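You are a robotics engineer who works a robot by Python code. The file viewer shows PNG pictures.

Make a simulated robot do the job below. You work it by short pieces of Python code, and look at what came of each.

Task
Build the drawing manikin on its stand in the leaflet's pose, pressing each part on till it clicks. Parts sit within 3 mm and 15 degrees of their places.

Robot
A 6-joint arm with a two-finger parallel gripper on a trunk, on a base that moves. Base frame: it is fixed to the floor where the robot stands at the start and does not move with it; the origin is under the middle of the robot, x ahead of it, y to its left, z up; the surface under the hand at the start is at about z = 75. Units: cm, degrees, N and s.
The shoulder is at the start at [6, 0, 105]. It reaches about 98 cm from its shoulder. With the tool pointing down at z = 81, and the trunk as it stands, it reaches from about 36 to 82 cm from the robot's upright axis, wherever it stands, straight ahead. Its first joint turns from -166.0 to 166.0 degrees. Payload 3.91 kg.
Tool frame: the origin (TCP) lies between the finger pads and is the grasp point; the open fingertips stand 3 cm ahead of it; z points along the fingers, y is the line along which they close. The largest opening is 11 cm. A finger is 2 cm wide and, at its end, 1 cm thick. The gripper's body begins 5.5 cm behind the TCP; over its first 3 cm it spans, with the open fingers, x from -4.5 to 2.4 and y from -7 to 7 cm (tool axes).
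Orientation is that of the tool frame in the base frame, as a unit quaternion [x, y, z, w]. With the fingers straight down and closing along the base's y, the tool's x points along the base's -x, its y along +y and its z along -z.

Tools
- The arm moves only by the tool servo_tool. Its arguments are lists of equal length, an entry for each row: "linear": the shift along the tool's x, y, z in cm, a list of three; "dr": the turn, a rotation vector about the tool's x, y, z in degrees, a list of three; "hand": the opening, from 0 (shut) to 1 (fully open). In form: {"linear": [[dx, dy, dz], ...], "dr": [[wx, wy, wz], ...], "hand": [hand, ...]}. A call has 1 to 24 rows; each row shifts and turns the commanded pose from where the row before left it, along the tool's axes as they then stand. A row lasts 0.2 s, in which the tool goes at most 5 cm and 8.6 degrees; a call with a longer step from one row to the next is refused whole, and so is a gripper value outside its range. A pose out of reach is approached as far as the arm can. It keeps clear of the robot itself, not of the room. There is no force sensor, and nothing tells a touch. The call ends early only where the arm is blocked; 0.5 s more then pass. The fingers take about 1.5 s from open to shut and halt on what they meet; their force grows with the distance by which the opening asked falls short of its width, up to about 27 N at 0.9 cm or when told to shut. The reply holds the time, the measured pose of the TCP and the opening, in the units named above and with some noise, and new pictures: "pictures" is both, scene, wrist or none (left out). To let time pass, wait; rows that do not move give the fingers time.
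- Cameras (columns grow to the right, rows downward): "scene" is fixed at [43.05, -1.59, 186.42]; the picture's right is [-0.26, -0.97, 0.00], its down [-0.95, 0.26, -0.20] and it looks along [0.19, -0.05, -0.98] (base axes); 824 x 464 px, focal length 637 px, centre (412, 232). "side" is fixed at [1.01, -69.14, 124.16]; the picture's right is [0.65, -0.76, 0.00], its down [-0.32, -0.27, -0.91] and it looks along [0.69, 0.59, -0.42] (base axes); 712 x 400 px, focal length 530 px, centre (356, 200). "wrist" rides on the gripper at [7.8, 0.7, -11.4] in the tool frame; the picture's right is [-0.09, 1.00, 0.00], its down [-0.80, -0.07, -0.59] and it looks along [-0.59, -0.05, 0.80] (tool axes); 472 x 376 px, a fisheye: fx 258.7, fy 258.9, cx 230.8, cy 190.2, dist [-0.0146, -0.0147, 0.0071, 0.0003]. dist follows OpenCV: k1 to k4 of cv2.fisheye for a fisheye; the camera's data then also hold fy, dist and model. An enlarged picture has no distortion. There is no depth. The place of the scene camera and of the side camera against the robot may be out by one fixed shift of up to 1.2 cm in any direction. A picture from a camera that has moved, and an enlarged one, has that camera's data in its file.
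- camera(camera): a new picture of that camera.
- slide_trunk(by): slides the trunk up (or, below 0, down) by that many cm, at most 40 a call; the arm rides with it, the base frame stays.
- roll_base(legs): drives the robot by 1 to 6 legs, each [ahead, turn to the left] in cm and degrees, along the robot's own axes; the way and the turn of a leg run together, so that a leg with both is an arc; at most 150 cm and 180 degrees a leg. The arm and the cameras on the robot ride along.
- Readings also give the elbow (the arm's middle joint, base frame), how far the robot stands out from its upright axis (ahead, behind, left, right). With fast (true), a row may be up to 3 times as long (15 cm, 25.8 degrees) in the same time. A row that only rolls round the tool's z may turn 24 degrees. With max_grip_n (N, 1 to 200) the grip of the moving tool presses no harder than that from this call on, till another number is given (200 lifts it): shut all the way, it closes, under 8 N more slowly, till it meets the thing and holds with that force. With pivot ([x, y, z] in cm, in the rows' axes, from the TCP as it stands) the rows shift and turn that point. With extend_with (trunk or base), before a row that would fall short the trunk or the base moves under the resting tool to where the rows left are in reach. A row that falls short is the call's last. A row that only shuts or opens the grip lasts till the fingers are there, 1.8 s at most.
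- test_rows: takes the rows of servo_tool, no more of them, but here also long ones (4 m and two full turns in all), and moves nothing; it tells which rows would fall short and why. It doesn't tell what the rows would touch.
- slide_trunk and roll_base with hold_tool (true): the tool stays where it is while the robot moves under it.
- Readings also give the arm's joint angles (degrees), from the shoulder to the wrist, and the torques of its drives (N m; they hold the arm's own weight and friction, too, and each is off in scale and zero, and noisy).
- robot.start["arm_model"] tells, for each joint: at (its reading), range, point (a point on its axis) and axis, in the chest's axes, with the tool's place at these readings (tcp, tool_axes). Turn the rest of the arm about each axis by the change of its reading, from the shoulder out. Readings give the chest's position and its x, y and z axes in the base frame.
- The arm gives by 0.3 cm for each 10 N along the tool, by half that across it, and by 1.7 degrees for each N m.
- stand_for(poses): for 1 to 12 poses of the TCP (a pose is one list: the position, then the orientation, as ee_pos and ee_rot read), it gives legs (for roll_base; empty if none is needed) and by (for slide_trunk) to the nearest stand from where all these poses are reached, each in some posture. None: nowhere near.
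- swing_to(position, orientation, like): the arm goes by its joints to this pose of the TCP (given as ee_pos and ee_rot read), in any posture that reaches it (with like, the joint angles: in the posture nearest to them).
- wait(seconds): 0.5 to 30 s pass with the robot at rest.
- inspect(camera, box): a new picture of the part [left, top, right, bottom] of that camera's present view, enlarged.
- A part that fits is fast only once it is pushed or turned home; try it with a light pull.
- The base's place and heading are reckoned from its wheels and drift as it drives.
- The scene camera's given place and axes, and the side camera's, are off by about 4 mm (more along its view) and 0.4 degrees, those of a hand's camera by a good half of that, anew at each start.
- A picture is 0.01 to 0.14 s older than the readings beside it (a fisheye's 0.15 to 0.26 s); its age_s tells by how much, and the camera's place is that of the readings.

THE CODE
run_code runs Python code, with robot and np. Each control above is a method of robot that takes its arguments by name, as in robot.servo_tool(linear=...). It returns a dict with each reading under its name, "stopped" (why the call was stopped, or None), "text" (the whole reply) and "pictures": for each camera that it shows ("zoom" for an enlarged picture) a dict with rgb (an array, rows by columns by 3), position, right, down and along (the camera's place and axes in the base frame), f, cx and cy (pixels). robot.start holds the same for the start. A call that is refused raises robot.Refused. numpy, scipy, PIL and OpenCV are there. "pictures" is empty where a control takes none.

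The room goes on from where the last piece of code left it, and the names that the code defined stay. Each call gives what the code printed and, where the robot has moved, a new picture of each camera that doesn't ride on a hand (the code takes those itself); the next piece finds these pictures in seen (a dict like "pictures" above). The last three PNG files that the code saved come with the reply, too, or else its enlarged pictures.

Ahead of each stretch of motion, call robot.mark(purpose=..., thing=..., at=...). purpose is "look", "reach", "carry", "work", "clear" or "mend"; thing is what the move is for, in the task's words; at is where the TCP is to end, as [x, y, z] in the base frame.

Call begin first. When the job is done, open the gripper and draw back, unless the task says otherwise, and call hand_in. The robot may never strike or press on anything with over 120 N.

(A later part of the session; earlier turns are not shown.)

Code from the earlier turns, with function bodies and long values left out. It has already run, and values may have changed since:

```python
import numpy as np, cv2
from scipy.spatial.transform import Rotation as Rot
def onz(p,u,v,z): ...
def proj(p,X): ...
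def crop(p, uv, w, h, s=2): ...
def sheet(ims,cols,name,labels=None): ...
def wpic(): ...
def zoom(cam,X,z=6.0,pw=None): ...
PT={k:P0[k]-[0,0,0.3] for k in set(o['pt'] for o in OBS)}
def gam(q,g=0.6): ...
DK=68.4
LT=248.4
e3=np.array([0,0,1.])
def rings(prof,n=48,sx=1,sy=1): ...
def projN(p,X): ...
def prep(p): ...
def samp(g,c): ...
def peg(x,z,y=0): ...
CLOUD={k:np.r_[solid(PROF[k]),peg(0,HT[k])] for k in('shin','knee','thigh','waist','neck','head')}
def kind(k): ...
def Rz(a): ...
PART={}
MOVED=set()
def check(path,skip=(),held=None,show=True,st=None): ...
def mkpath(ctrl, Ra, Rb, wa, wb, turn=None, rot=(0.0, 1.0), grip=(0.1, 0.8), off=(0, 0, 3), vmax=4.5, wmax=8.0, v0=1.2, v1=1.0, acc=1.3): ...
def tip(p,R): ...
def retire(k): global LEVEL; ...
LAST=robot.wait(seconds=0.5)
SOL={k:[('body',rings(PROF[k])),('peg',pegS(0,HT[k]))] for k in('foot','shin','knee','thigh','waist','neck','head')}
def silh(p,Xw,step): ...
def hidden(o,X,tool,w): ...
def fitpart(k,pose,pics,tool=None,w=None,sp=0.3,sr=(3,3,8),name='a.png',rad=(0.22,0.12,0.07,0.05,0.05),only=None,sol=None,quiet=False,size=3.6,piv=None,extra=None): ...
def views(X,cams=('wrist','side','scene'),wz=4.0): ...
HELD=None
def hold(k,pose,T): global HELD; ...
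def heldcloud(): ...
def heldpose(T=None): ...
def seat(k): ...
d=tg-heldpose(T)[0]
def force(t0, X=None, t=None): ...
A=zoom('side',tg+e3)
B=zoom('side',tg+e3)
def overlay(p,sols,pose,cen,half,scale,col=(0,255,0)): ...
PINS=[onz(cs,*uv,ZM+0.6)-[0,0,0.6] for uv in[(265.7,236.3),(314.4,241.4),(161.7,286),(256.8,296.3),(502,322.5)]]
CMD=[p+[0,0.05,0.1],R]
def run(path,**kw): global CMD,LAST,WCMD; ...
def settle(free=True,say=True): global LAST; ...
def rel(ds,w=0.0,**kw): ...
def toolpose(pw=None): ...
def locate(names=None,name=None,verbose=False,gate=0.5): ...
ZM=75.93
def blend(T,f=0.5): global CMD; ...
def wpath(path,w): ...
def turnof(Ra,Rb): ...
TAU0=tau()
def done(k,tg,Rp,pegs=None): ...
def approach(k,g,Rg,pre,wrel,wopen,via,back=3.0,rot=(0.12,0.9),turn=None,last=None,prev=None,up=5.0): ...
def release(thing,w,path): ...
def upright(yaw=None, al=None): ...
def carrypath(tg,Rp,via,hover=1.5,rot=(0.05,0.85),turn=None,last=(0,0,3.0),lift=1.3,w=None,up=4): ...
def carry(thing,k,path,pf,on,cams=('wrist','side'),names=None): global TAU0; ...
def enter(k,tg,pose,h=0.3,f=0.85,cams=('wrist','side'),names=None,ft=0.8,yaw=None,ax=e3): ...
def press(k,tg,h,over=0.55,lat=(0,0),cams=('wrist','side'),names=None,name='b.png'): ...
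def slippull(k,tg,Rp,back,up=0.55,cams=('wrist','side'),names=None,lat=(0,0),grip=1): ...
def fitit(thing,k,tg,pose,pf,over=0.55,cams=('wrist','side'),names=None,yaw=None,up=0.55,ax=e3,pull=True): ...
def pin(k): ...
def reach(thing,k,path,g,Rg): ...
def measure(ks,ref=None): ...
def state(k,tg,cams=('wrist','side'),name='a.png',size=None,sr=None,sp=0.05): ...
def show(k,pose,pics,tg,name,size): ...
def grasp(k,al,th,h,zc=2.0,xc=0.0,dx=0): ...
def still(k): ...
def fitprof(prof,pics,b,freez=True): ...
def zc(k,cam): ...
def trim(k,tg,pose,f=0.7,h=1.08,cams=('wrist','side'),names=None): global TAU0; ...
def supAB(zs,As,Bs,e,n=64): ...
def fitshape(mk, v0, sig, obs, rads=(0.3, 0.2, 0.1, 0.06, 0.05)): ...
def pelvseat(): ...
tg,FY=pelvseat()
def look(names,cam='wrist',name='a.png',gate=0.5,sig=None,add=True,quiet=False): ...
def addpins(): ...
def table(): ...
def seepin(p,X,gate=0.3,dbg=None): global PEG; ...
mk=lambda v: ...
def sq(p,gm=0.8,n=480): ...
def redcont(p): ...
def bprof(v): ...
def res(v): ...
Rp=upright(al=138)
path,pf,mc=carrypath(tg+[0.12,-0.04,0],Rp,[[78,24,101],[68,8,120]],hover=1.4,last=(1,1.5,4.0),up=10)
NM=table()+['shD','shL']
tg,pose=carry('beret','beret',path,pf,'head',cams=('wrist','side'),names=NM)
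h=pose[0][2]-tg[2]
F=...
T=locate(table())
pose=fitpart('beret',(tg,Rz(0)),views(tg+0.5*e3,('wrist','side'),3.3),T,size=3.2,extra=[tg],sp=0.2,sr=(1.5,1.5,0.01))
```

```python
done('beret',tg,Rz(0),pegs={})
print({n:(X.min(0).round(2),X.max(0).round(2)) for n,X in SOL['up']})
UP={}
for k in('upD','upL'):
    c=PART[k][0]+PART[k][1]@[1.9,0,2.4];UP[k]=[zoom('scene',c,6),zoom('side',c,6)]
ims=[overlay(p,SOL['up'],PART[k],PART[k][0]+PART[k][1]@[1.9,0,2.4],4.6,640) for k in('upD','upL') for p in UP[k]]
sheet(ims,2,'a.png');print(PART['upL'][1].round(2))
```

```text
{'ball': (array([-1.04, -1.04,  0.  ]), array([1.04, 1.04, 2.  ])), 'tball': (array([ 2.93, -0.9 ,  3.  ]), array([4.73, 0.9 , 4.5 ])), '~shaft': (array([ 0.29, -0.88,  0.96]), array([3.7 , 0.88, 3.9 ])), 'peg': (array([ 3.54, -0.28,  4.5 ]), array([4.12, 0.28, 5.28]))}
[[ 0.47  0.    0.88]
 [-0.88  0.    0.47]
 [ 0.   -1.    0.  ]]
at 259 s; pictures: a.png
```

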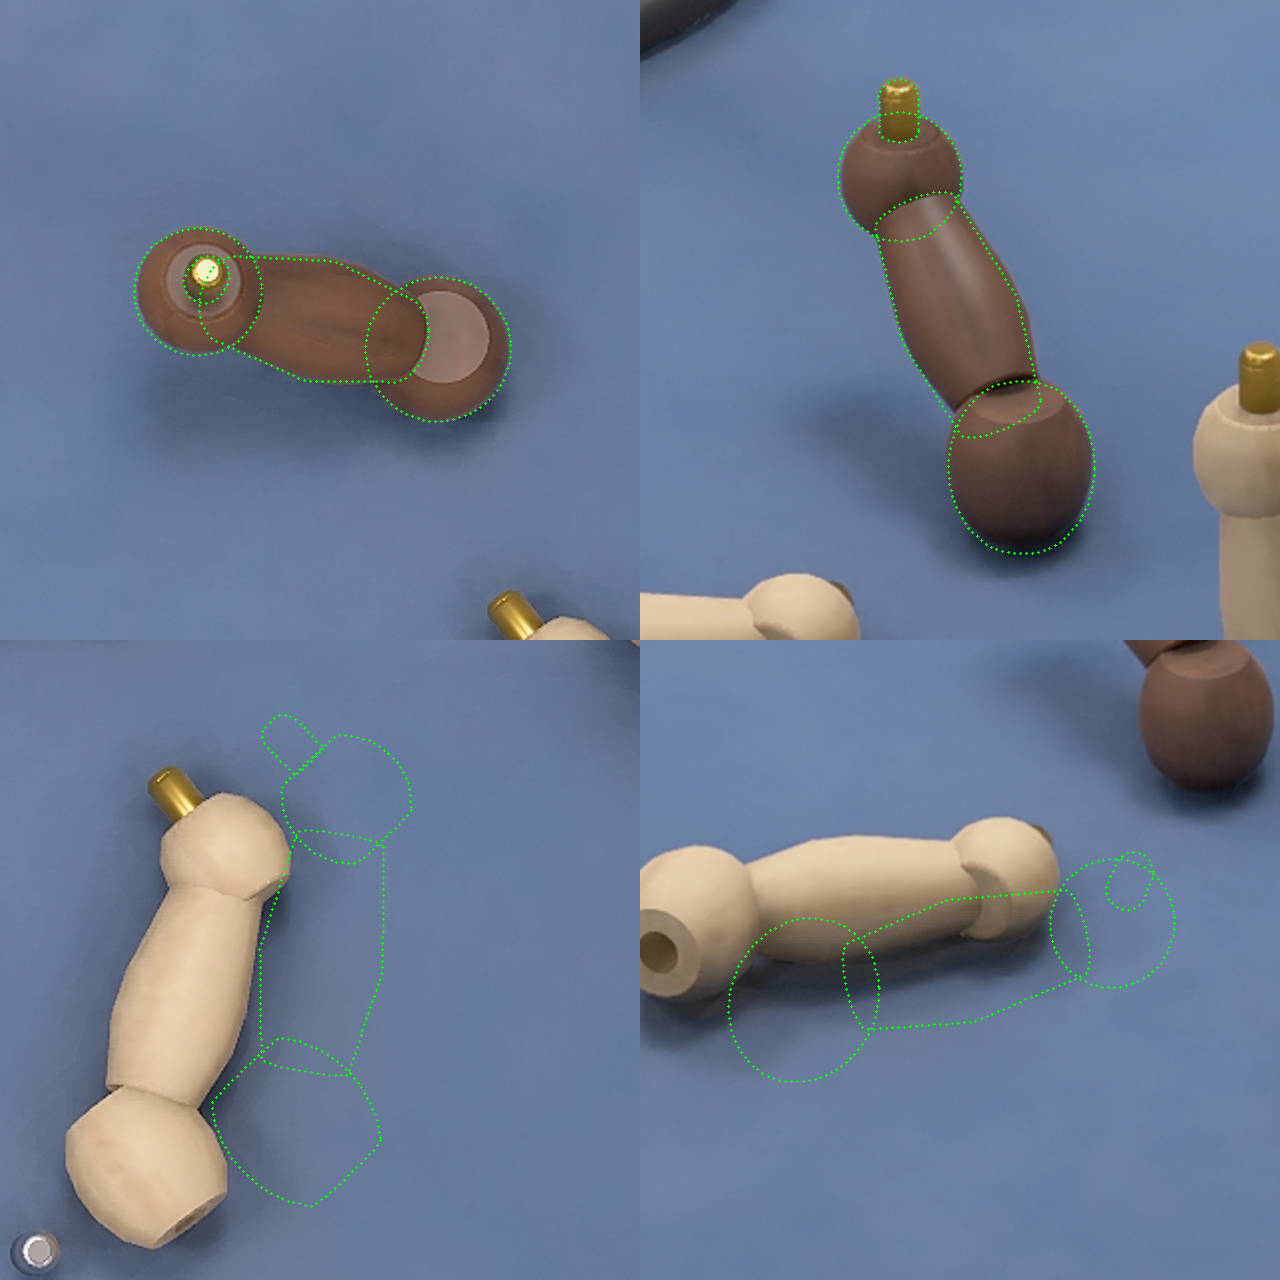

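```python
b0,R0=PART['upL'];R1=Rz(-7)@R0
p=UP['upL'][0];c=b0+R0@[1.9,0,2.4];s=640/9.2
def frompix(u,v,z):
    W=int(2*4.6*p['f']/((c-p['position'])@p['along']));q=crop(p,proj(p,c),W,W,640/W);return onz(q,(u,v),z)
A=frompix(147,1168-640,ZM+1.04);B=frompix(225,848-640,ZM+0.9);print(A,B,np.linalg.norm(B-A))
d=(B-A)/np.linalg.norm(B-A);n_=np.array([0,0,-1.]);n_-=d*(n_@d);n_/=np.linalg.norm(n_)
dp=np.array([3.83,0,2.75]);dp/=np.linalg.norm(dp);Rp=np.c_[d,n_,np.cross(d,n_)]@np.c_[dp,[0,1,0],np.cross(dp,[0,1,0])].T
pose0=(A-Rp@[0,0,1.0],Rp);cen=(A+B)/2
UP['upL']=[zoom('scene',cen,6),zoom('side',cen,6)]
solf=[(n.lstrip('~'),X) for n,X in SOL['up']]
pl=fitpart('upL',pose0,UP['upL'],None,sp=0.3,sr=(4,4,4),size=4.4,piv=[1.9,0,2.4],rad=(0.3,0.2,0.12,0.07,0.05,0.05))
print(pl[0],pl[1].round(3))
sheet([overlay(p,SOL['up'],pl,cen,4.2,720) for p in UP['upL']],2,'b.png')
```

```text
Traceback (most recent call last):
  File "code137", line 5, in <module>
    A=frompix(147,1168-640,ZM+1.04);B=frompix(225,848-640,ZM+0.9);print(A,B,np.linalg.norm(B-A))
  File "code137", line 4, in frompix
    W=int(2*4.6*p['f']/((c-p['position'])@p['along']));q=crop(p,proj(p,c),W,W,640/W);return onz(q,(u,v),z)
                                                                                            ~~~^^^^^^^^^^^
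TypeError: onz() missing 1 required positional argument: 'z'
at 259 s; pictures: none, as the robot has not moved
```

```python
def frompix(u,v,z):
    W=int(2*4.6*p['f']/((c-p['position'])@p['along']));q=crop(p,proj(p,c),W,W,640/W);return onz(q,u,v,z)
A=frompix(147,1168-640,ZM+1.04);B=frompix(225,848-640,ZM+0.9);print(A,B,np.linalg.norm(B-A))
d=(B-A)/np.linalg.norm(B-A);n_=np.array([0,0,-1.]);n_-=d*(n_@d);n_/=np.linalg.norm(n_)
dp=np.array([3.83,0,2.75]);dp/=np.linalg.norm(dp);Rp=np.c_[d,n_,np.cross(d,n_)]@np.c_[dp,[0,1,0],np.cross(dp,[0,1,0])].T
pose0=(A-Rp@[0,0,1.0],Rp);cen=(A+B)/2
UP['upL']=[zoom('scene',cen,6),zoom('side',cen,6)]
pl=fitpart('upL',pose0,UP['upL'],None,sp=0.3,sr=(4,4,4),size=4.4,piv=[1.9,0,2.4],rad=(0.3,0.2,0.12,0.07,0.05,0.05),name=None)
print(pl[0],pl[1].round(3))
sheet([overlay(p,SOL['up'],pl,cen,4.2,720) for p in UP['upL']],2,'b.png')
```

```text
[ 46.121 -20.443  76.97 ] [ 50.199 -22.905  76.83 ] 4.765824326684887
upL fit base [ 45.193 -20.834  77.029] shift [-0.009  0.003  0.042] turn [ 0.3  1.2 -0.2] tilt [52.7 22.4] yaw -67.0 sd [0.02 0.01 0.02] [1.9 1.2 0.3] med|e| 0.013
[ 45.193 -20.834  77.029] [[ 0.39  -0.046  0.92 ]
 [-0.92   0.02   0.391]
 [-0.036 -0.999 -0.035]]
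at 261 s; pictures: b.png
```

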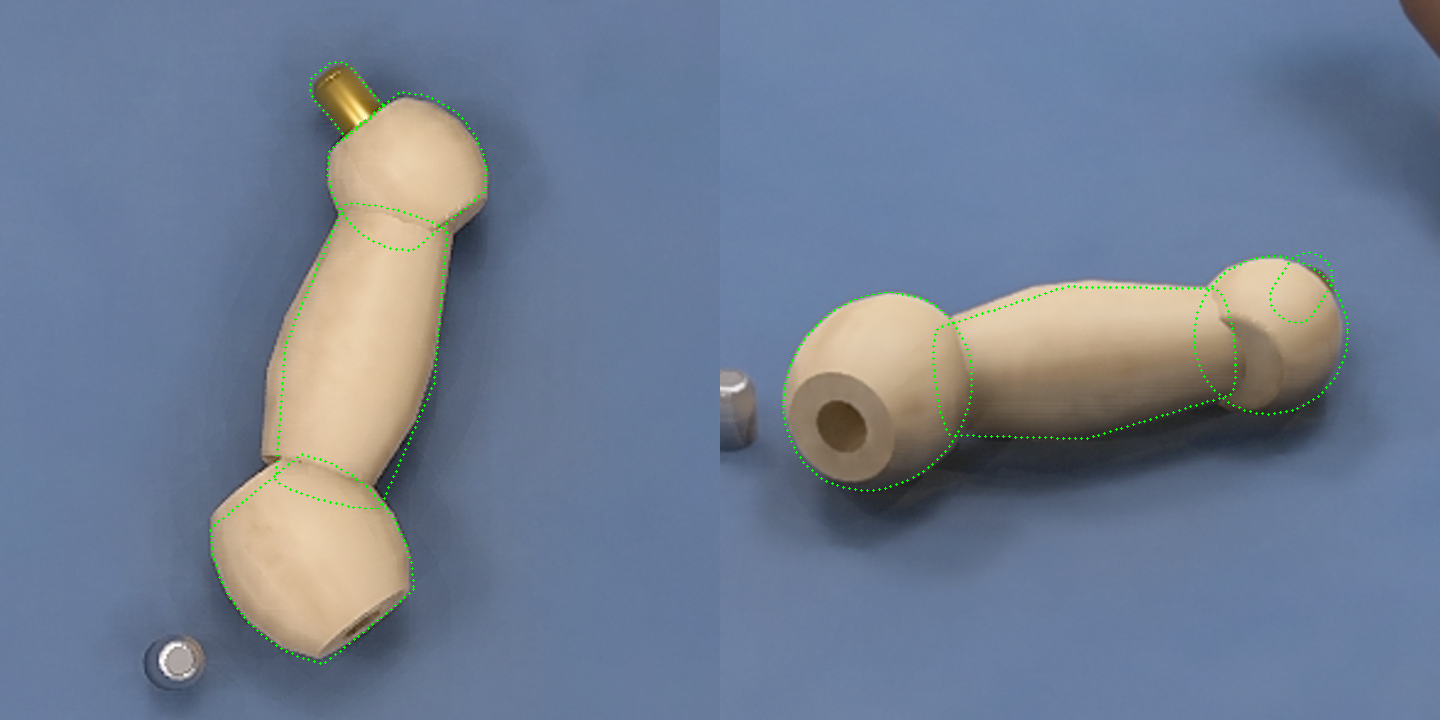

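```python
def barrel(R,h,r0,n=9):
    z=np.linspace(0,h,n);return list(zip(z,np.sqrt(R**2-(R**2-r0**2)*((z-h/2)/(h/2))**2)))
def shaft(a,b,prof,n=36):
    a=np.array([a[0],0,a[1]]);b=np.array([b[0],0,b[1]]);d=b-a;L=np.linalg.norm(d);d=d/L;R=np.c_[np.cross([0,1,0],d),[0,1,0],d]
    return rings([(t*L,r) for t,r in prof],n)@R.T+a
def limb(v,H):
    dx,R1,h1,r1,R2,h2,r2,ax,az,bx,bz,s0,t1,s1,t2,s2,s3=v
    return [('ball',rings(barrel(R1,h1,r1),48)),('tball',rings(barrel(R2,h2,r2),48)+[dx,0,H-h2]),('shaft',shaft((ax,az),(bx,bz),[(0,s0),(t1,s1),(t2,s2),(1,s3)])),('peg',peg(dx,H)),('_face',rings([(0,r1)],48)),('_hole',rings([(0,0.315)],48)),('^top',rings([(H,r2)],48)+[dx,0,0])]
def edges(p,sol,pose,tool,w,rr):
    b,R=pose;g=prep(p);H,W=g.shape[:2];s=p['f']/((b-p['position'])@p['along']);out=[]
    SS=[silh(p,X@R.T+b,0.08*s) for n,X in sol];view=p['position']-b;view=view/np.linalg.norm(view);up=view@R[:,2]
    for j,(n,X0) in enumerate(sol):
        if n[0]=='~' or (n[0]=='_' and up>-0.3) or (n[0]=='^' and up<0.3): continue
        X,c,nn,h=SS[j];uv=projN(p,X0@R.T+b);i=cv2.convexHull(uv.astype(np.float32),returnPoints=False)[:,0];i=np.r_[i,i[:1]]
        L=np.r_[0,np.cumsum(np.linalg.norm(np.diff(uv[i],axis=0),axis=1))];t_=np.arange(0,L[-1],0.08*s)
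        ok=(c[:,0]>6)&(c[:,0]<W-6)&(c[:,1]>6)&(c[:,1]<H-6)&~hidden(p['position'],X,tool,w)
        for j2,(n2,X2) in enumerate(sol):
            if j2==j or n2[0] in '_^' or n[0]=='_' or (n[0]=='^' and n2!='peg') or (n=='peg' and up>0.15): continue
            ok&=np.array([cv2.pointPolygonTest(SS[j2][3].astype(np.float32),(float(a),float(bb)),True)<-0.05*s for a,bb in c])
        if not ok.any(): continue
        X,c,nn,t_=X[ok],c[ok],nn[ok],t_[ok];t=np.arange(-rr*s-1,rr*s+1.01,0.25);hw=max(0.9,0.015*s)
        A=samp(g,(c[:,None]+(t+hw)[None,:,None]*nn[:,None]).reshape(-1,2))-samp(g,(c[:,None]+(t-hw)[None,:,None]*nn[:,None]).reshape(-1,2))
        M=np.linalg.norm(A,axis=1).reshape(len(c),-1);k=(M*np.exp(-0.5*(t/(rr*s*1.2))**2)).argmax(1);m=M[np.arange(len(c)),k];good=(k>0)&(k<len(t)-1)&(m>0.025)
        q=X-p['position'];z=q@p['along'];Ju=(np.outer(nn[:,0],p['right'])+np.outer(nn[:,1],p['down'])-np.outer(((q@p['right'])*nn[:,0]+(q@p['down'])*nn[:,1])/z,p['along']))
        out.append(dict(j=j,i=i,L=L,t=t_[good],X=X[good],Ju=Ju[good],e=(t[k]*z/p['f'])[good],w=(np.minimum(m/0.12,1)*(1.0 if p['cam']=='wrist' else 0.6))[good],c=c[good]))
    return out
def fitall(mk,v0,sig,poses,sp,obs,piv,rads=(0.25,0.15,0.1,0.07,0.05,0.05),w=None):
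    # poses: list of (b,R); sp: their sd (3 cm, 3 deg); obs: (picture, pose index, tool, opening)
    v=np.array(v0,float);nv=len(v);P0=poses;poses=[(b.copy(),R.copy()) for b,R in poses];N=nv+6*len(poses);piv=np.array(piv,float)
    Pm=np.diag(1/np.r_[np.array(sig,float),np.concatenate([np.r_[s[:3],np.radians(s[3:])] for s in np.array(sp,float)])]**2)
    for rr in rads:
        sol=mk(v);dS=[[(b[1]-a[1])/1e-4 for a,b in zip(sol,mk(v+1e-4*e))] for e in np.eye(nv)];Js=[];es=[];ws=[]
        for p,ip,tool,w in obs:
            b,R=poses[ip];cen=b+R@piv
            for E in edges(p,sol,poses[ip],tool,w,rr):
                J=np.zeros((len(E['e']),N))
                for a in range(nv):
                    D=dS[a][E['j']][E['i']]@R.T;J[:,a]=(np.stack([np.interp(E['t'],E['L'],D[:,j]) for j in range(3)],1)*E['Ju']).sum(1)
                J[:,nv+6*ip:nv+6*ip+6]=np.c_[E['Ju'],np.cross(E['X']-cen,E['Ju'])];Js.append(J);es.append(E['e']);ws.append(E['w'])
        J=np.concatenate(Js);e=np.concatenate(es);wt=np.concatenate(ws);x=np.zeros(N)
        x0=np.r_[v-v0,np.concatenate([np.r_[b+R@piv-b0-R0@piv,Rot.from_matrix(R@R0.T).as_rotvec()] for (b,R),(b0,R0) in zip(poses,P0)])]
        for it in range(8):
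            r=e-J@x;ww=wt/(1+(r/max(0.02,rr/5))**2)/0.07**2;Hs=(J.T*ww)@J+Pm;x=np.linalg.solve(Hs,(J.T*ww)@e-Pm@x0)
        v=v+x[:nv]
        for ip,(b,R) in enumerate(poses):
            d=x[nv+6*ip:nv+6*ip+6];R2=Rot.from_rotvec(d[3:]).as_matrix()@R;poses[ip]=(b+R@piv+d[:3]-R2@piv,R2)
    s=np.sqrt(np.diag(np.linalg.inv(Hs)));print('med',np.median(np.abs(r)).round(3),'v',v.round(2))
    for ip,(b,R) in enumerate(poses): print(' pose',ip,b.round(2),'z',R[:,2].round(3),'yaw %.1f'%np.degrees(np.arctan2(R[1,0],R[0,0])),'sd',s[nv+6*ip:nv+6*ip+3].round(2),np.degrees(s[nv+6*ip+3:nv+6*ip+6]).round(1))
    return v,poses
VU=np.array([3.83,1.04,2.0,0.64,0.9,1.5,0.55,0.6,1.6,3.4,3.5,0.66,0.3,0.92,0.5,0.9,0.62])
obs=[(p,0,None,0) for p in UP['upD']]+[(p,1,None,0) for p in UP['upL']]
sg=[0.03,0.05,0.05,0.08,0.05,0.08,0.08,0.15,0.15,0.15,0.15,0.1,0.06,0.1,0.06,0.1,0.1]
VU,ps=fitall(lambda v:limb(v,4.5),VU,sg,[PART['upD'],pl],[[.05,.05,.05,.3,.3,2],[.2,.2,.2,8,8,3]],obs,[1.9,0,2.4])
sl=limb(VU,4.5)
sheet([overlay(p,sl,ps[i],ps[i][0]+ps[i][1]@[1.9,0,2.4],4.0,640) for p,i,_,_ in obs],2,'a.png')
```

```text
med 0.008 v [3.8  1.03 2.03 0.67 0.87 1.54 0.52 0.62 1.66 3.45 3.45 0.63 0.31 0.88 0.5  0.89 0.62]
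 pose 0 [ 55.18 -22.5   75.87] z [0.    0.001 1.   ] yaw 68.0 sd [0.01 0.01 0.02] [0.3 0.3 0.3]
 pose 1 [ 45.22 -20.79  77.14] z [ 0.916  0.372 -0.151] yaw -67.4 sd [0.01 0.01 0.01] [1.4 0.7 0.3]
at 261 s; pictures: a.png
```

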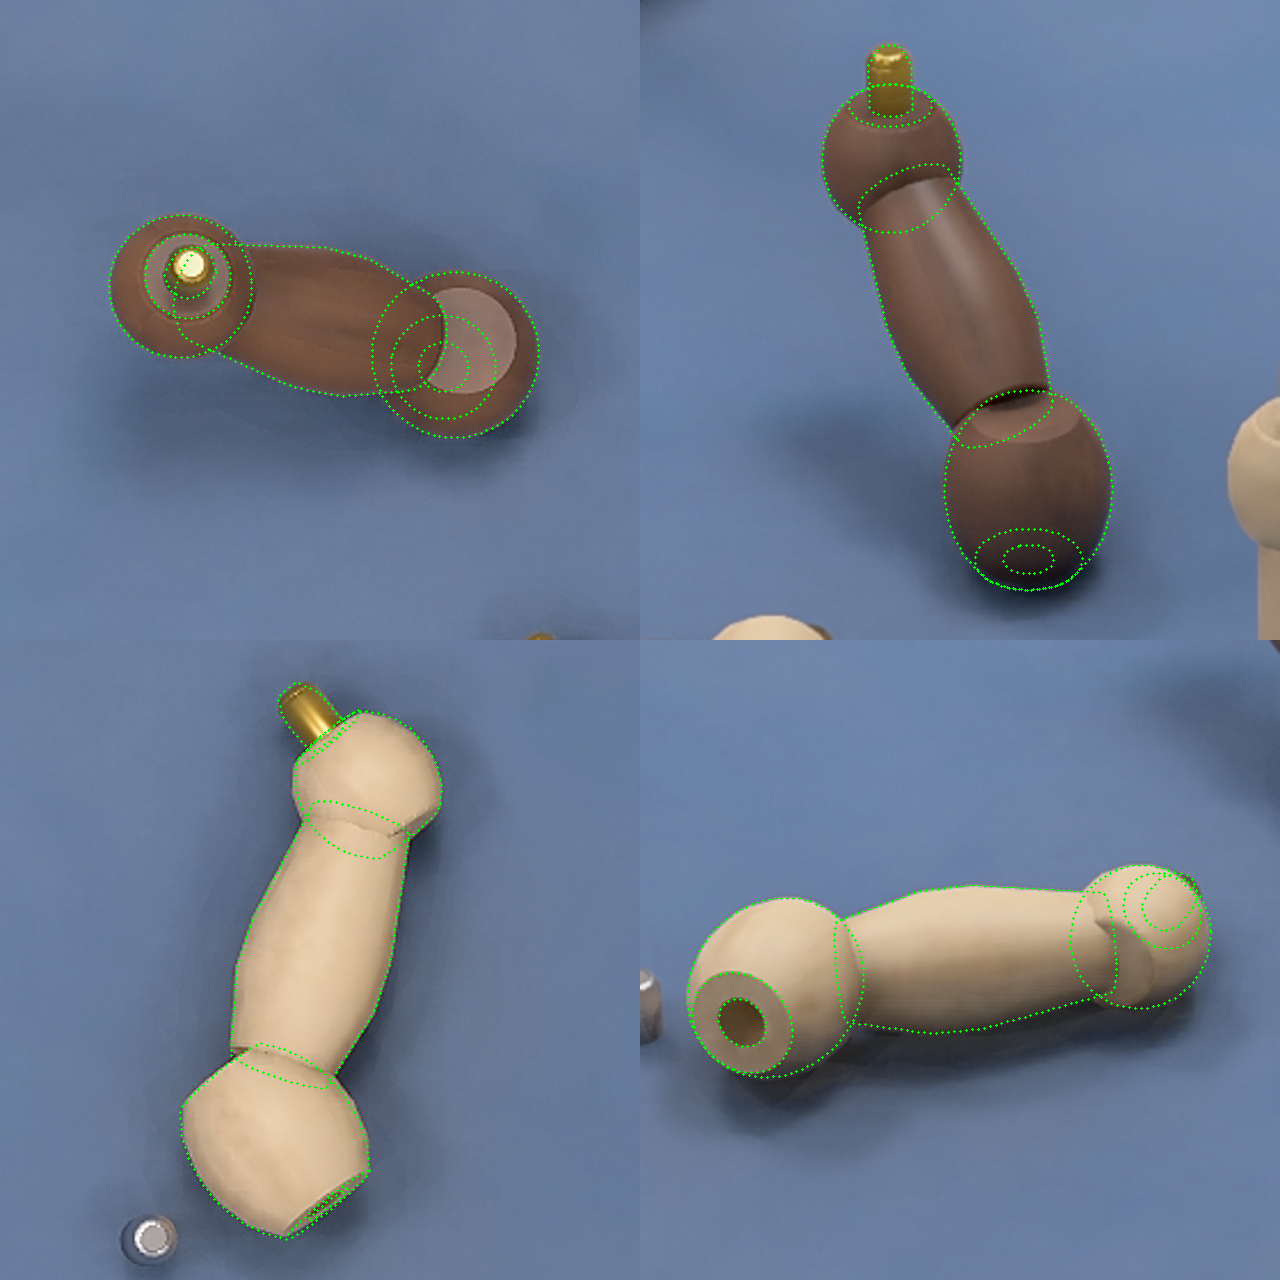

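```python
SOL['up']=[s for s in limb(VU,4.5) if s[0][0] not in '_^']
def limbcloud(v,H):
    dx,R1,h1,r1,R2,h2,r2,ax,az,bx,bz,s0,t1,s1,t2,s2,s3=v
    pr=np.array([(0,s0),(t1,s1),(t2,s2),(1,s3)]);tt=np.linspace(0,1,14)
    return np.r_[rings(barrel(R1,h1,r1),22),rings(barrel(R2,h2,r2,7),20)+[dx,0,H-h2],shaft((ax,az),(bx,bz),list(zip(tt,np.interp(tt,*pr.T))),18),peg(dx,H)]
CLOUD['up']=limbcloud(VU,4.5)
PART['upL']=ps[1];PART['upD']=(np.array([55.175,-22.515,75.88]),Rz(68.2))
for al,th in((LT,-15),(LT,-20),(DK,15)):
    print('==',al,th)
    g,Rg=grasp('upD',al,th,1.01,2.45,0.0);pre=g-5.0*Rg[:,2]
    check(mkpath([pre,g],Rg,Rg,3.8,3.8))
    d=seat('shD')-PART['upD'][0];check([(g-3*Rg[:,2]+d,Rg,1.9),(g-3*Rg[:,2]+d,Rg,3.2)])
```

```text
== 248.4 -15
clear: {'tip': (0.17, 'mat', 3), 'finger': (1.03, 'upD', 3), 'body': (2.8, 'upD', 3), 'wrist': (2.68, 'chest', 0), 'arm': (4.18, 'chest', 0)} rows 3
  q min [ 20  18 112 -22  45 -76] max [ 21  22 115 -19  52 -74] end [ 21  22 115 -22  45 -74] max step [1 2 1 1 3 1]
clear: {'tip': (0.19, 'chest', 0), 'finger': (2.15, 'chest', 0), 'body': (2.28, 'beret', 0), 'body2': (4.78, 'beret', 1)} rows 1
  q min [ -7  17  76 -13  94 -61] max [ -7  17  76 -13  94 -61] end [ -7  17  76 -13  94 -61] max step [0 0 0 0 0 0]
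== 248.4 -20
clear: {'tip': (0.1, 'mat', 3), 'finger': (1.02, 'upD', 3), 'body': (2.58, 'upD', 3), 'wrist': (0.36, 'chest', 0), 'arm': (1.86, 'chest', 0)} rows 3
  q min [ 17  19 113 -28  46 -69] max [ 19  23 115 -25  53 -67] end [ 19  23 115 -28  46 -67] max step [1 2 1 1 3 1]
clear: {'tip': (0.16, 'chest', 0), 'finger': (2.14, 'chest', 0), 'body': (2.9, 'beret', 0)} rows 1
  q min [ -9  18  75 -17  97 -60] max [ -9  18  75 -17  97 -60] end [ -9  18  75 -17  97 -60] max step [0 0 0 0 0 0]
== 68.4 15
clear: {'tip': (0.17, 'mat', 3), 'finger': (1.03, 'upD', 3), 'body': (2.82, 'upD', 3), 'cam': (2.22, 'thighL', 0), 'camarm': (3.97, 'pelvis', 0), 'wrist': (2.68, 'chest', 0), 'arm': (4.18, 'chest', 0)} rows 3
  q min [ 20  18 112 -22  45 104] max [ 21  22 115 -19  52 106] end [ 21  22 115 -22  45 106] max step [1 2 1 1 3 1]
clear: {'tip': (0.19, 'chest', 0), 'finger': (2.15, 'chest', 0), 'body': (1.55, 'beret', 1), 'body2': (4.5, 'beret', 1)} rows 1
  q min [ -7  17  76 -13  94 119] max [ -7  17  76 -13  94 119] end [ -7  17  76 -13  94 119] max step [0 0 0 0 0 0]
at 261 s; pictures: none, as the robot has not moved
```

```python
g,Rg=grasp('upD',LT,-12,1.01,2.45,0.0);pre=g-4.2*Rg[:,2]
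t0=tip(*CMD);print(t0,g,pre)
path=approach('upD',g,Rg,pre,3.7,3.8,[t0+[-2.5,-9,5.5],[54,-24,106]],back=4.0,prev='beret',last=np.array([-0.3,-1.2,8]),rot=(0.08,0.85))
print(np.array([tip(a,b) for a,b,c in path]).round(1))
```

```text
[ 62.108  -2.821 111.734] [ 55.133 -22.621  76.352] [ 55.454 -21.809  80.46 ]
clear: {'tip': (1.05, 'head', 0), 'finger': (2.65, 'head', 0), 'wrist': (4.27, 'chest', 20)} rows 20
  q min [  1   8  69 -16  50 -85] max [ 26  18 113   0  97  41] end [ 22  18 113 -16  50 -80] max step [ 5  2  5  2  7 11]
  from beret {'tip': -0.3, 'finger': 1.64}
clear: {'tip': (0.21, 'mat', 3), 'finger': (1.05, 'upD', 3), 'body': (2.95, 'upD', 3), 'wrist': (4.27, 'chest', 0)} rows 3
  q min [ 22  18 113 -17  44 -80] max [ 23  22 115 -16  50 -79] end [ 23  22 115 -17  44 -79] max step [0 2 1 1 2 1]
[[ 62.1  -2.8 111.7]
 [ 61.9  -3.  113.5]
 [ 61.1  -5.2 115.3]
 [ 60.1  -8.8 115.6]
 [ 59.3 -11.1 115.1]
 [ 58.6 -13.2 114.3]
 [ 57.9 -15.1 113.2]
 [ 57.2 -16.8 111.8]
 [ 56.6 -18.3 110.2]
 [ 56.1 -19.6 108.3]
 [ 55.6 -20.7 106.3]
 [ 55.3 -21.5 104.2]
 [ 55.1 -22.1 101.9]
 [ 55.  -22.5  99.6]
 [ 54.9 -22.8  97.3]
 [ 54.9 -22.9  95. ]
 [ 55.  -22.9  92.5]
 [ 55.1 -22.7  88.4]
 [ 55.3 -22.4  84.6]
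 [ 55.4 -22.   81.9]
 [ 55.5 -21.8  80.5]]
at 261 s; pictures: none, as the robot has not moved
```

```python
C0=[CMD[0].copy(),CMD[1].copy()];CMD=[C0[0]+1.0*e3,C0[1]];t0=tip(*CMD)
path=approach('upD',g,Rg,pre,3.9,3.8,[t0+[-2.5,-9,5.0],[54,-24,106]],back=3.5,prev='beret',last=np.array([-0.3,-1.2,8]),rot=(0.08,0.85))
CMD=C0;path=[(C0[0],C0[1],3.9)]+path
robot.mark(purpose='clear',thing='beret',at=path[2][0].round(2).tolist())
run(path[:2],max_grip_n=200)
T=reach('dark upper arm','upD',path[1:],g,Rg)
print(addpins())
measure(['shD','shL'])
print(still('upD'),PT['upD'])
pb=fitpart('beret',PART['beret'],views(PART['beret'][0]+0.7*e3,('scene','side')),T,sp=0.1,sr=(1.5,1.5,0.01),size=3.6,name='b.png')
pw=wpic();from PIL import Image
Image.fromarray(cv2.resize(pw['rgb'],None,fx=2,fy=2,interpolation=cv2.INTER_CUBIC)).save('a.png')
```

```text
clear: {'tip': (1.76, 'upD', 20), 'finger': (2.67, 'upD', 20), 'wrist': (4.27, 'chest', 20)} rows 20
  q min [  1   8  67 -16  50 -85] max [ 26  18 113   0  98  41] end [ 22  18 113 -16  50 -80] max step [ 5  2  5  2  7 11]
  from beret {'tip': 0.3, 'finger': 2.64}
clear: {'tip': (0.21, 'mat', 3), 'finger': (1.05, 'upD', 3), 'body': (2.95, 'upD', 3), 'wrist': (4.27, 'chest', 0)} rows 3
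  q min [ 22  18 113 -17  44 -80] max [ 23  22 115 -16  50 -79] end [ 23  22 115 -17  44 -79] max step [0 2 1 1 2 1]
t 266.5 at [ 55.584 -21.269  83.306] -cmd [-0.1  -0.04 -0.09] ee-cmd [ 0.09 -0.13 -0.02] ang [-0.16 -0.19  0.07] w 3.82 zt 87.98 q [ 21.9  18.4 112.6 -15.8  49.9 -79.9]
located by ['foreL'] shift [ 0.06 -0.08  0.04] ee [ 0.19 -0.09  0.06] true-cmd [-0.04 -0.12 -0.05]
['pin7', 'pin9', 'pin10', 'pin13', 'pin15']
shD views 13 from stand [ 4.2  -0.15 26.77]
shL views 9 from stand [-4.19 -0.16 26.81]
wrist sees upD [-0.04 -0.05]
True [ 56.579 -18.964  80.682]
beret fit base [ 62.06   -2.692 111.219] shift [-0.007  0.006 -0.028] turn [ 0.  1. -0.] tilt [ 1. -0.] yaw 0.0 sd [0.01 0.01 0.02] [0.6 0.7 0. ] med|e| 0.015
at 266 s; pictures: scene, side, b.png, a.png
```

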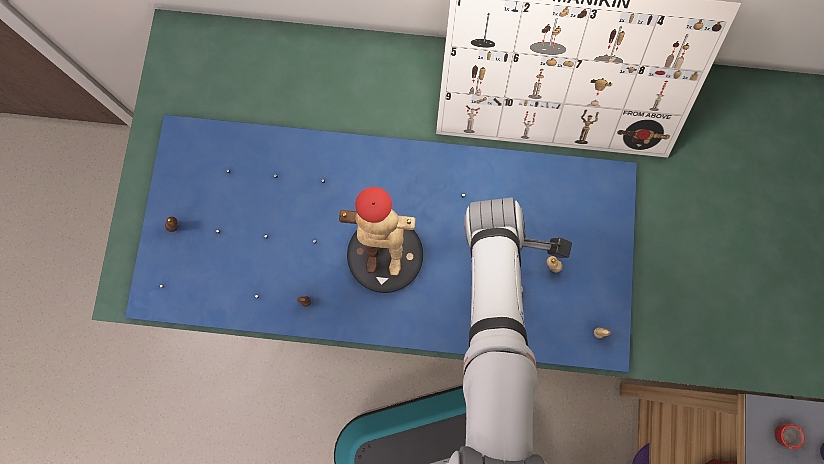

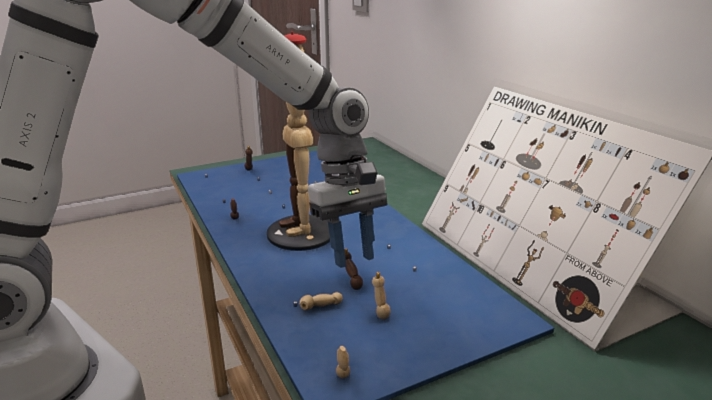

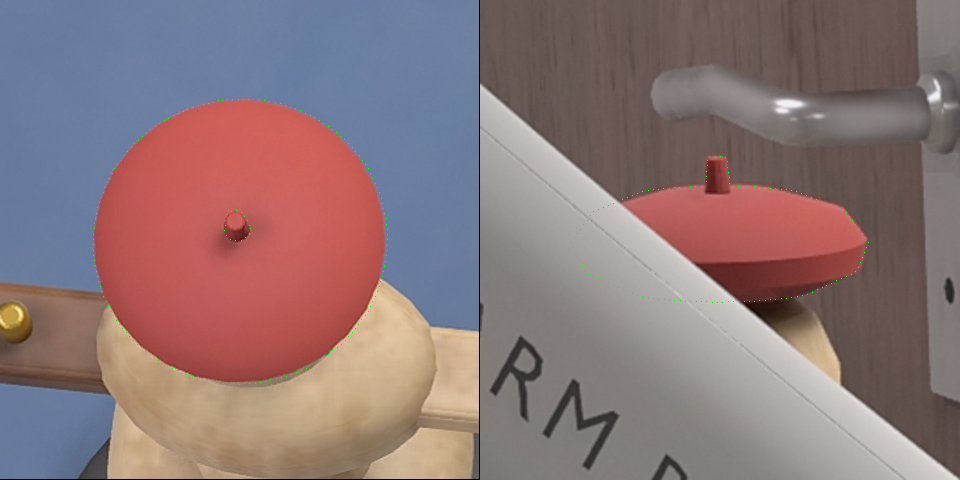

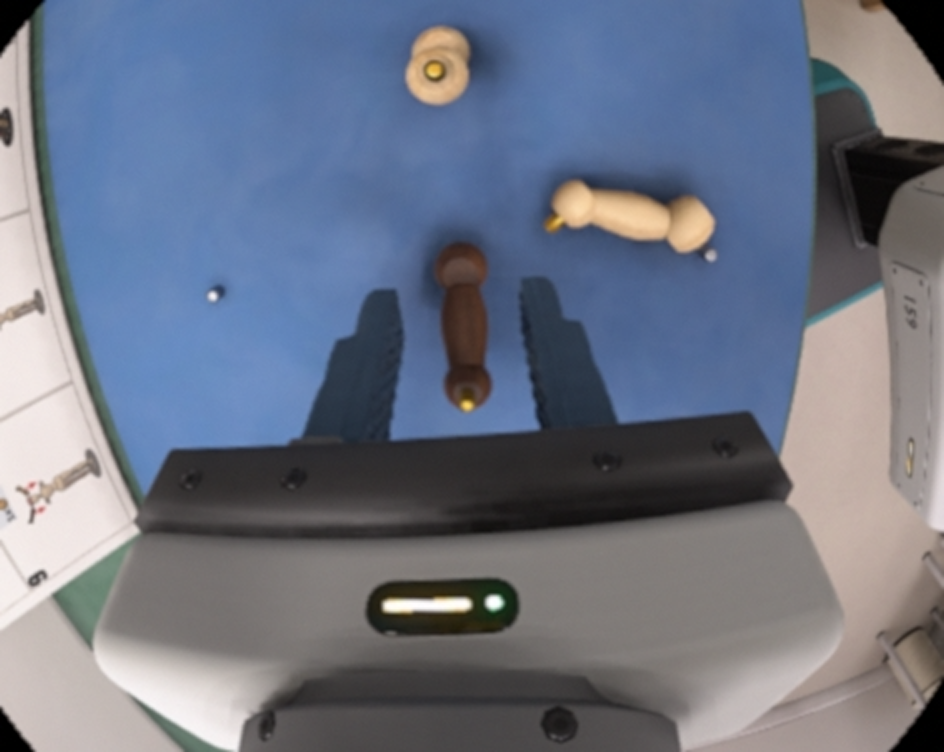

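```python
look(['pin4','pin8','pin6'],name=None)
T=locate();print(PT['upD'])
cD=PART['upD'][0]+PART['upD'][1]@[1.9,0,2.4];cL=PART['upL'][0]+PART['upL'][1]@[1.9,0,2.4]
UP['upD'].append(zoom('wrist',cD,3.6));UP['upL'].append(zoom('wrist',cL,4.0));FLP=[zoom('wrist',PART['foreL'][0]+3*e3,5)]
w=LAST['gripper_width']
obs=[(p,0,T if p['cam']=='wrist' else None,w) for p in UP['upD']]+[(p,1,T if p['cam']=='wrist' else None,w) for p in UP['upL']]
VU,ps=fitall(lambda v:limb(v,4.5),VU,sg,[PART['upD'],PART['upL']],[[.05,.05,.05,.5,.5,2],[.2,.2,.2,8,8,3]],obs,[1.9,0,2.4],rads=(0.15,0.1,0.07,0.05,0.05))
sl=limb(VU,4.5)
sheet([overlay(p,sl,ps[i],ps[i][0]+ps[i][1]@[1.9,0,2.4],4.0,560) for p,i,_,_ in obs],3,'a.png')
```

```text
located by ['upD', 'foreL'] shift [ 0.05 -0.06  0.1 ] ee [ 0.19 -0.09  0.06] true-cmd [-0.05 -0.1   0.01]
[ 56.58  -18.965  80.681]
med 0.009 v [3.77 1.05 2.04 0.66 0.89 1.55 0.52 0.62 1.71 3.45 3.45 0.63 0.31 0.88 0.51 0.88 0.62]
 pose 0 [ 55.17 -22.49  75.88] z [0.    0.003 1.   ] yaw 68.1 sd [0.01 0.01 0.02] [0.3 0.4 0.4]
 pose 1 [ 45.19 -20.82  77.17] z [ 0.913  0.37  -0.17 ] yaw -67.2 sd [0.01 0.01 0.01] [1.2 0.6 0.3]
at 266 s; pictures: a.png
```

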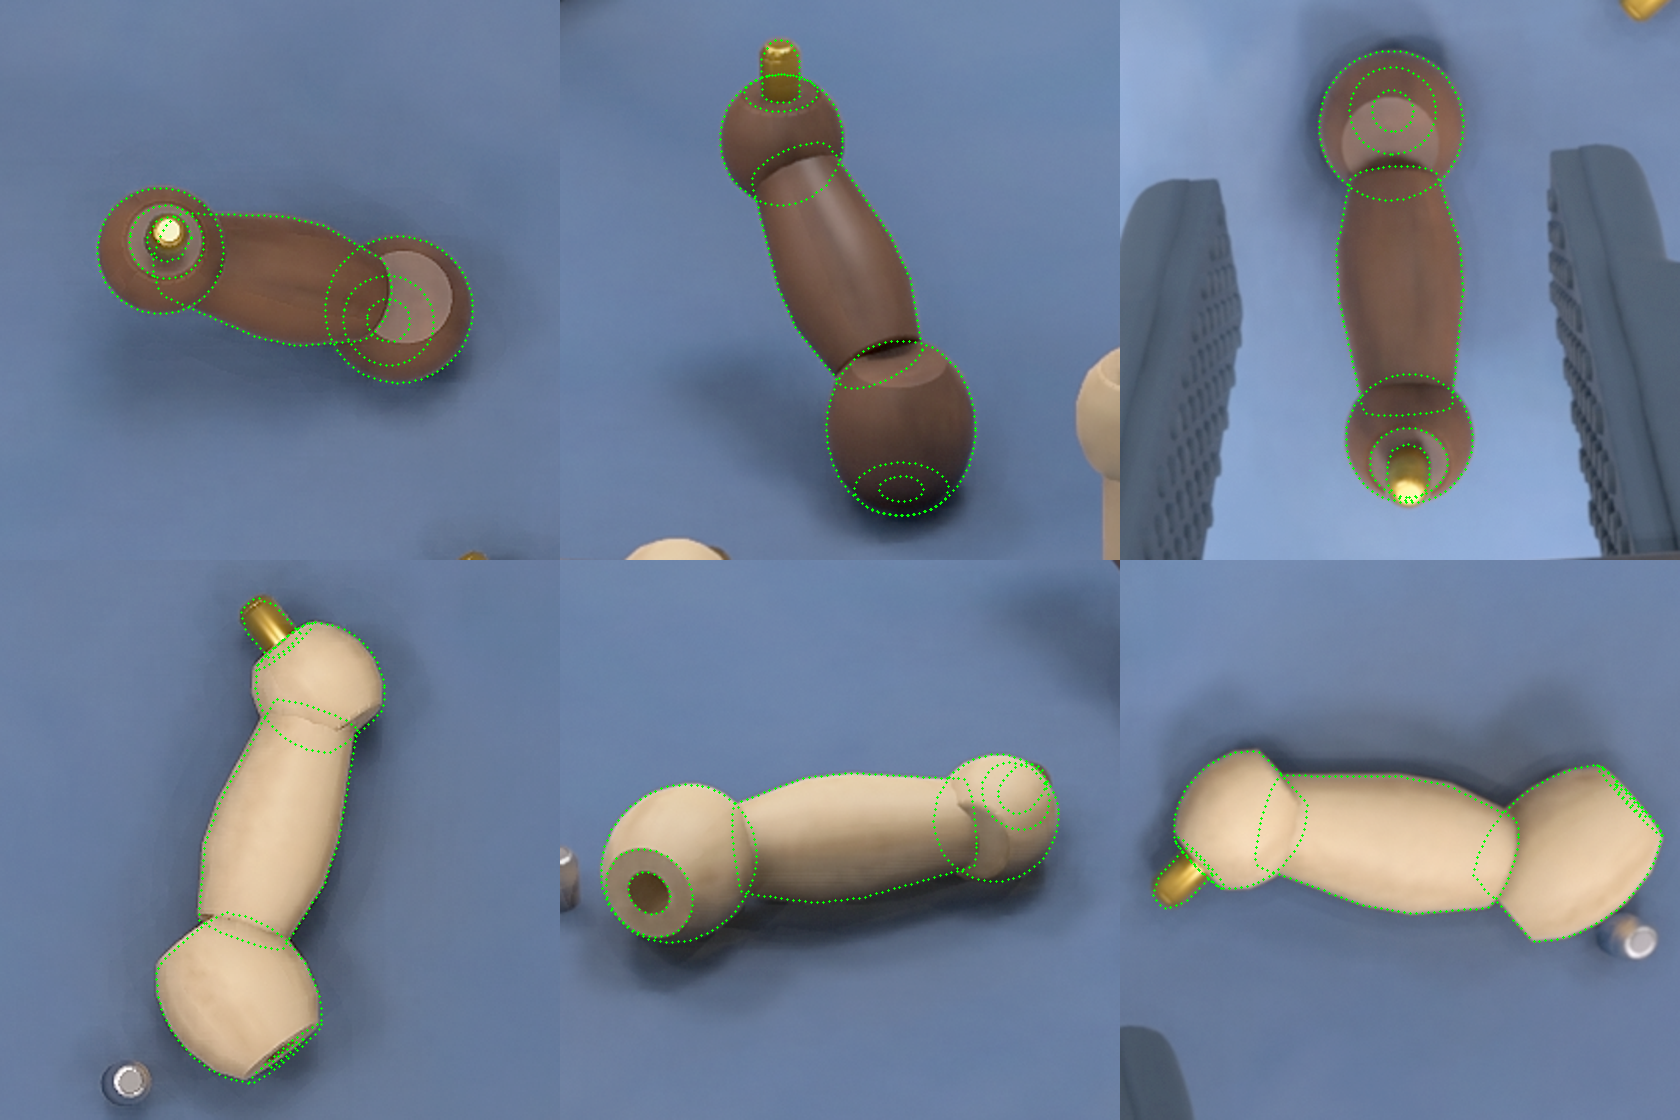

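```python
VU[0]=3.8;SOL['up']=[s for s in limb(VU,4.5) if s[0][0] not in '_^'];CLOUD['up']=limbcloud(VU,4.5)
PART['upL']=ps[1];PART['upD']=(np.array([55.17,-22.495,75.88]),Rz(68.15))
CEN={'up':np.array([1.9,0,2.2]),'fore':np.array([0.78,0,2.8]),'hand':np.array([0,0,1.8])}
def cenof(k,pose): return pose[0]+pose[1]@CEN[kind(k)]
def show(k,pose,pics,tg,name,size):
    ims=[];cen=cenof(k,pose)
    for p in pics:
        s=p['f']/((cen-p['position'])@p['along']);W=int(2*size*s);q=crop(p,proj(p,cen),W,W,560/W);im=gam(q,0.7)['rgb'].copy()
        for n,X in SOL[kind(k)]:
            for a in silh(q,X@pose[1].T+pose[0],6)[1]: cv2.circle(im,(int(a[0]),int(a[1])),0,(0,255,0),-1)
        a=proj(q,tg);cv2.drawMarker(im,(int(a[0]),int(a[1])),(255,0,0),cv2.MARKER_CROSS,7,1);ims.append(im)
    sheet(ims,len(ims),name)
def state(k,tg,cams=('wrist','side'),name='a.png',size=None,sr=None,sp=0.05):
    T=toolpose();hp=heldpose(T);piv=HELD['R'].T@(np.array([0,0,2.4])-HELD['b'])
    pics=views(cenof(k,hp),cams,2.8)
    pose=fitpart(k,hp,pics,T,name=None,sp=sp,sr=sr or (1.2,1.2,1.2),quiet=True,piv=piv,rad=(0.15,0.1,0.07,0.05,0.05))
    if name: show(k,pose,pics,tg,name,size or 4.4)
    print('hand says',(hp[0]-tg).round(2),np.degrees(hp[1][:2,2]).round(1),'part says',(pose[0]-tg).round(2),'tilt',np.degrees(pose[1][:2,2]).round(1),'yaw %.1f'%np.degrees(np.arctan2(pose[1][1,0],pose[1][0,0])));return pose
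def pick(k,g,Rg,wopen,cams=('wrist','side'),f=0.7,size=4.4,pegs=None,mid=None,sr=(1.5,1.5,2),wz=2.8,sp=0.1,**kw):
    blend(toolpose(),f);t0=tip(*CMD)
    path=mkpath([t0,(g-0.4*np.linalg.norm(t0-g)*Rg[:,2]) if mid is None else mid,g],CMD[1],Rg,wopen,wopen,rot=(0,0.6),v0=1.0,v1=0.8,acc=0.8);path+=[path[-1],(path[-1][0],Rg,0.0)]
    run(path,**kw);T=settle(False);b0=PART[k];MOVED.add(k)
    for n in (pegs if pegs is not None else [k]): retire(n);del PT[n]
    T=locate();pics=views(cenof(k,b0),cams,wz);pose=fitpart(k,b0,pics,T,name=None,sp=sp,sr=sr,piv=[0,0,1]);show(k,pose,pics,b0[0],'a.png',size);hold(k,pose,T);return T
def slippull(k,tg,Rp,back,up=0.5,cams=('wrist','side'),names=None,lat=(0,0),grip=1):
    rel([[lat[0],lat[1],back*0.6],[0,0,back*0.4]]);rel([[0,0,0],[0,0,0],[0,0,up/2],[0,0,up/2]],max_grip_n=grip)
    T=settle(False);T=locate(names);print('pull F',force(TAU0).round(1),'hand says',(heldpose(T)[0]-tg).round(2))
    pics=views(cenof(k,(tg,Rp)),cams,2.8);pose=fitpart(k,(tg+0.08*e3,Rp),pics,T,name=None,sp=0.2,sr=(2,2,2),quiet=True,rad=(0.3,0.15,0.07,0.05,0.05));show(k,pose,pics,tg,'a.png',4.4)
    print('part says',(pose[0]-tg).round(2),'tilt',np.degrees(pose[1][:2,2]).round(1),'yaw %.1f'%np.degrees(np.arctan2(pose[1][1,0],pose[1][0,0])));return pose
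g,Rg=grasp('upD',LT,-12,1.02,2.45,0.0);bpin=pin('upD')
T=pick('upD',g,Rg,3.8)
PINS.append(bpin);print('tip',tip(*T)-g)
CMD[0]=CMD[0]+0.4*(T[0]-CMD[0])
tg=seat('shD');Rp=Rz(FY)
path,pf,mc=carrypath(tg+[0.12,0,0],Rp,[[53,-24,100],[53,-14,118],[58,1,118]],hover=1.4,last=(0.1,1.6,6.0),up=10)
print(np.array([tip(a,b) for a,b,c in path]).round(1),mc)
```

```text
t 268.6 at [ 55.339 -21.85   79.408] -cmd [-0.02  0.17  0.11] ee-cmd [ 0.08  0.06 -0.04] ang [-0.16 -0.25  0.04] w 1.98 zt 87.98 q [ 22.6  21.9 114.8 -17.4  44.2 -78.4]
located by ['foreL'] shift [ 0.05 -0.07 -0.07] ee [ 0.1  -0.11 -0.15] true-cmd [0.03 0.1  0.04]
upD fit base [ 55.126 -22.517  75.873] shift [-0.044 -0.022 -0.007] turn [-0.2 -0.3  0.6] tilt [-0.3  0.2] yaw 68.8 sd [0.02 0.02 0.05] [1.1 1.2 1. ] med|e| 0.005
in hand [-0.085  0.04   3.523]
tip [0.043 0.095 0.041]
clear: {'tip': (1.21, 'beret', 15), 'finger': (2.13, 'beret', 16), 'body': (3.07, 'beret', 17), 'held': (0.59, 'pins', 0)} rows 17
  q min [ -7   4  63 -17  46 -89] max [ 23  21 114 -11 110 -62] end [ -6  16  74 -11  96 -62] max step [5 3 6 1 6 5]
clear: {'tip': (0.29, 'chest', 0), 'finger': (2.2, 'chest', 0), 'body': (2.09, 'beret', 1), 'body2': (4.6, 'beret', 1)} rows 1
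  q min [ -6  16  76 -11  93 -62] max [ -6  16  76 -11  93 -62] end [ -6  16  76 -11  93 -62] max step [0 0 0 0 0 0]
  lean [248.2 -12. ]
[[ 55.1 -22.6  76.4]
 [ 55.1 -22.6  77.7]
 [ 55.1 -22.6  80.2]
 [ 55.  -22.6  83.9]
 [ 54.7 -22.7  88.2]
 [ 54.3 -22.7  92.6]
 [ 53.8 -22.5  97. ]
 [ 53.4 -21.6 101.3]
 [ 53.2 -20.2 105.4]
 [ 53.2 -18.2 109.4]
 [ 53.4 -15.6 112.8]
 [ 54.  -12.2 115.6]
 [ 55.1  -8.2 117.2]
 [ 56.7  -4.2 117.4]
 [ 59.   -0.7 116.3]
 [ 61.6   1.6 113.7]
 [ 63.3   2.  110.1]
 [ 63.8   1.6 107.4]
 [ 63.8   1.2 106. ]] 0.5920372648676887
at 269 s; pictures: scene, side, a.png
```

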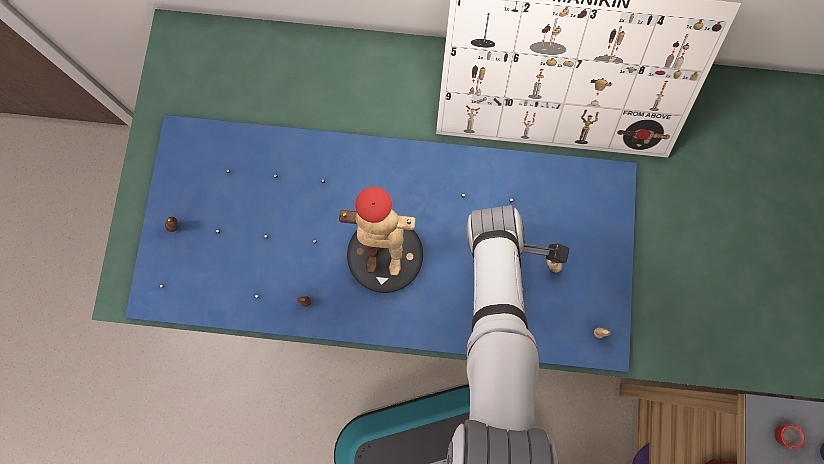

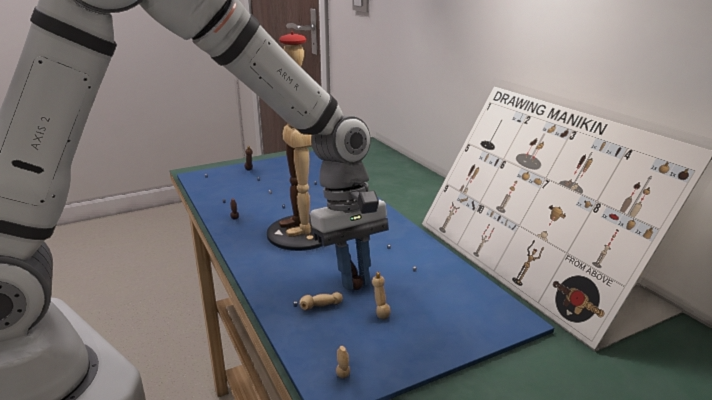

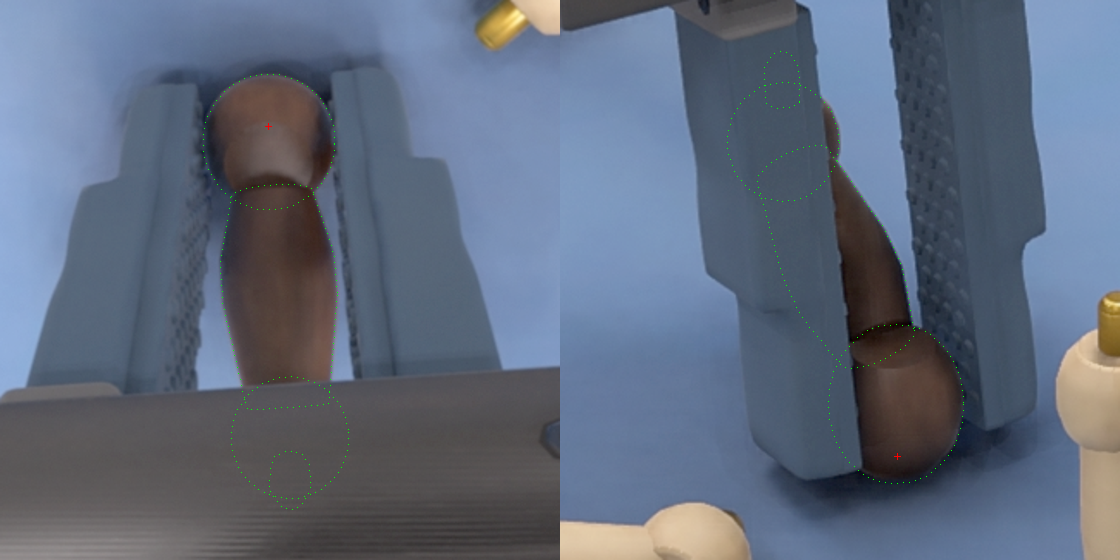

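```python
path,pf,mc=carrypath(tg+[0.12,0,0],Rp,[[53,-24,100],[52,-13,117],[56,4,117]],hover=1.4,last=(0.8,4.0,5.0),up=10)
print(np.array([tip(a,b) for a,b,c in path]).round(1),mc)
check(wpath(path,2.0)[8:17],held=heldcloud());
```

```text
clear: {'tip': (1.24, 'pins', 0), 'finger': (2.31, 'beret', 17), 'body': (3.07, 'beret', 17), 'held': (0.59, 'pins', 0)} rows 17
  q min [-10   2  65 -17  46 -88] max [ 23  21 114 -10 108 -61] end [ -6  16  74 -11  96 -62] max step [6 5 5 1 6 6]
clear: {'tip': (0.29, 'chest', 0), 'finger': (2.2, 'chest', 0), 'body': (2.09, 'beret', 1), 'body2': (4.6, 'beret', 1)} rows 1
  q min [ -6  16  76 -11  93 -62] max [ -6  16  76 -11  93 -62] end [ -6  16  76 -11  93 -62] max step [0 0 0 0 0 0]
  lean [248.2 -12. ]
[[ 55.1 -22.6  76.4]
 [ 55.1 -22.6  77.7]
 [ 55.1 -22.6  80.2]
 [ 55.  -22.6  84.1]
 [ 54.7 -22.7  88.5]
 [ 54.2 -22.7  93. ]
 [ 53.7 -22.3  97.4]
 [ 53.1 -21.2 101.8]
 [ 52.8 -19.5 105.9]
 [ 52.6 -17.  109.6]
 [ 52.7 -13.9 112.9]
 [ 53.1 -10.  115.2]
 [ 53.9  -5.9 116.3]
 [ 55.5  -1.6 116.4]
 [ 57.9   1.9 115.3]
 [ 61.1   3.9 113. ]
 [ 63.4   3.5 109.7]
 [ 63.9   2.1 107.2]
 [ 63.8   1.2 106. ]] 0.5920372648676887
clear: {'tip': (2.91, 'beret', 8), 'finger': (3.62, 'beret', 8), 'held': (3.19, 'beret', 8)} rows 8
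  q min [-10   2  65 -12  86 -88] max [ 20  17  91 -10 108 -61] end [ -9  17  67 -10 102 -61] max step [6 5 5 0 6 6]
at 269 s; pictures: none, as the robot has not moved
```

```python
NM=table()+['shL']
tg,pose=carry('dark upper arm','upD',path,pf,'shD',cams=('wrist','side','scene'),names=NM)
pw=wpic();Image.fromarray(cv2.resize(pw['rgb'],None,fx=2,fy=2,interpolation=cv2.INTER_CUBIC)).save('b.png')
```

```text
t 273.1 at [ 63.974   2.086 108.894] -cmd [-0.05  0.28 -0.04] ee-cmd [0.03 0.14 0.03] ang [ 0.12 -0.04 -0.17] w 1.98 zt 87.98 q [ -6.4  16.6  73.5 -10.4  95.5 -62.1]
  res 515 pin6 wrist [-0.088 -0.038]
located by ['pin6', 'pin11', 'pin12', 'shL'] shift [ 0.08 -0.11  0.06] ee [ 0.08 -0.15  0.07] true-cmd [0.03 0.17 0.02]
hand says [0.15 0.18 1.43] [-0.  -0.1] part says [0.15 0.16 1.43] tilt [0.  0.1] yaw 68.3
at 273 s; pictures: scene, side, a.png, b.png
```

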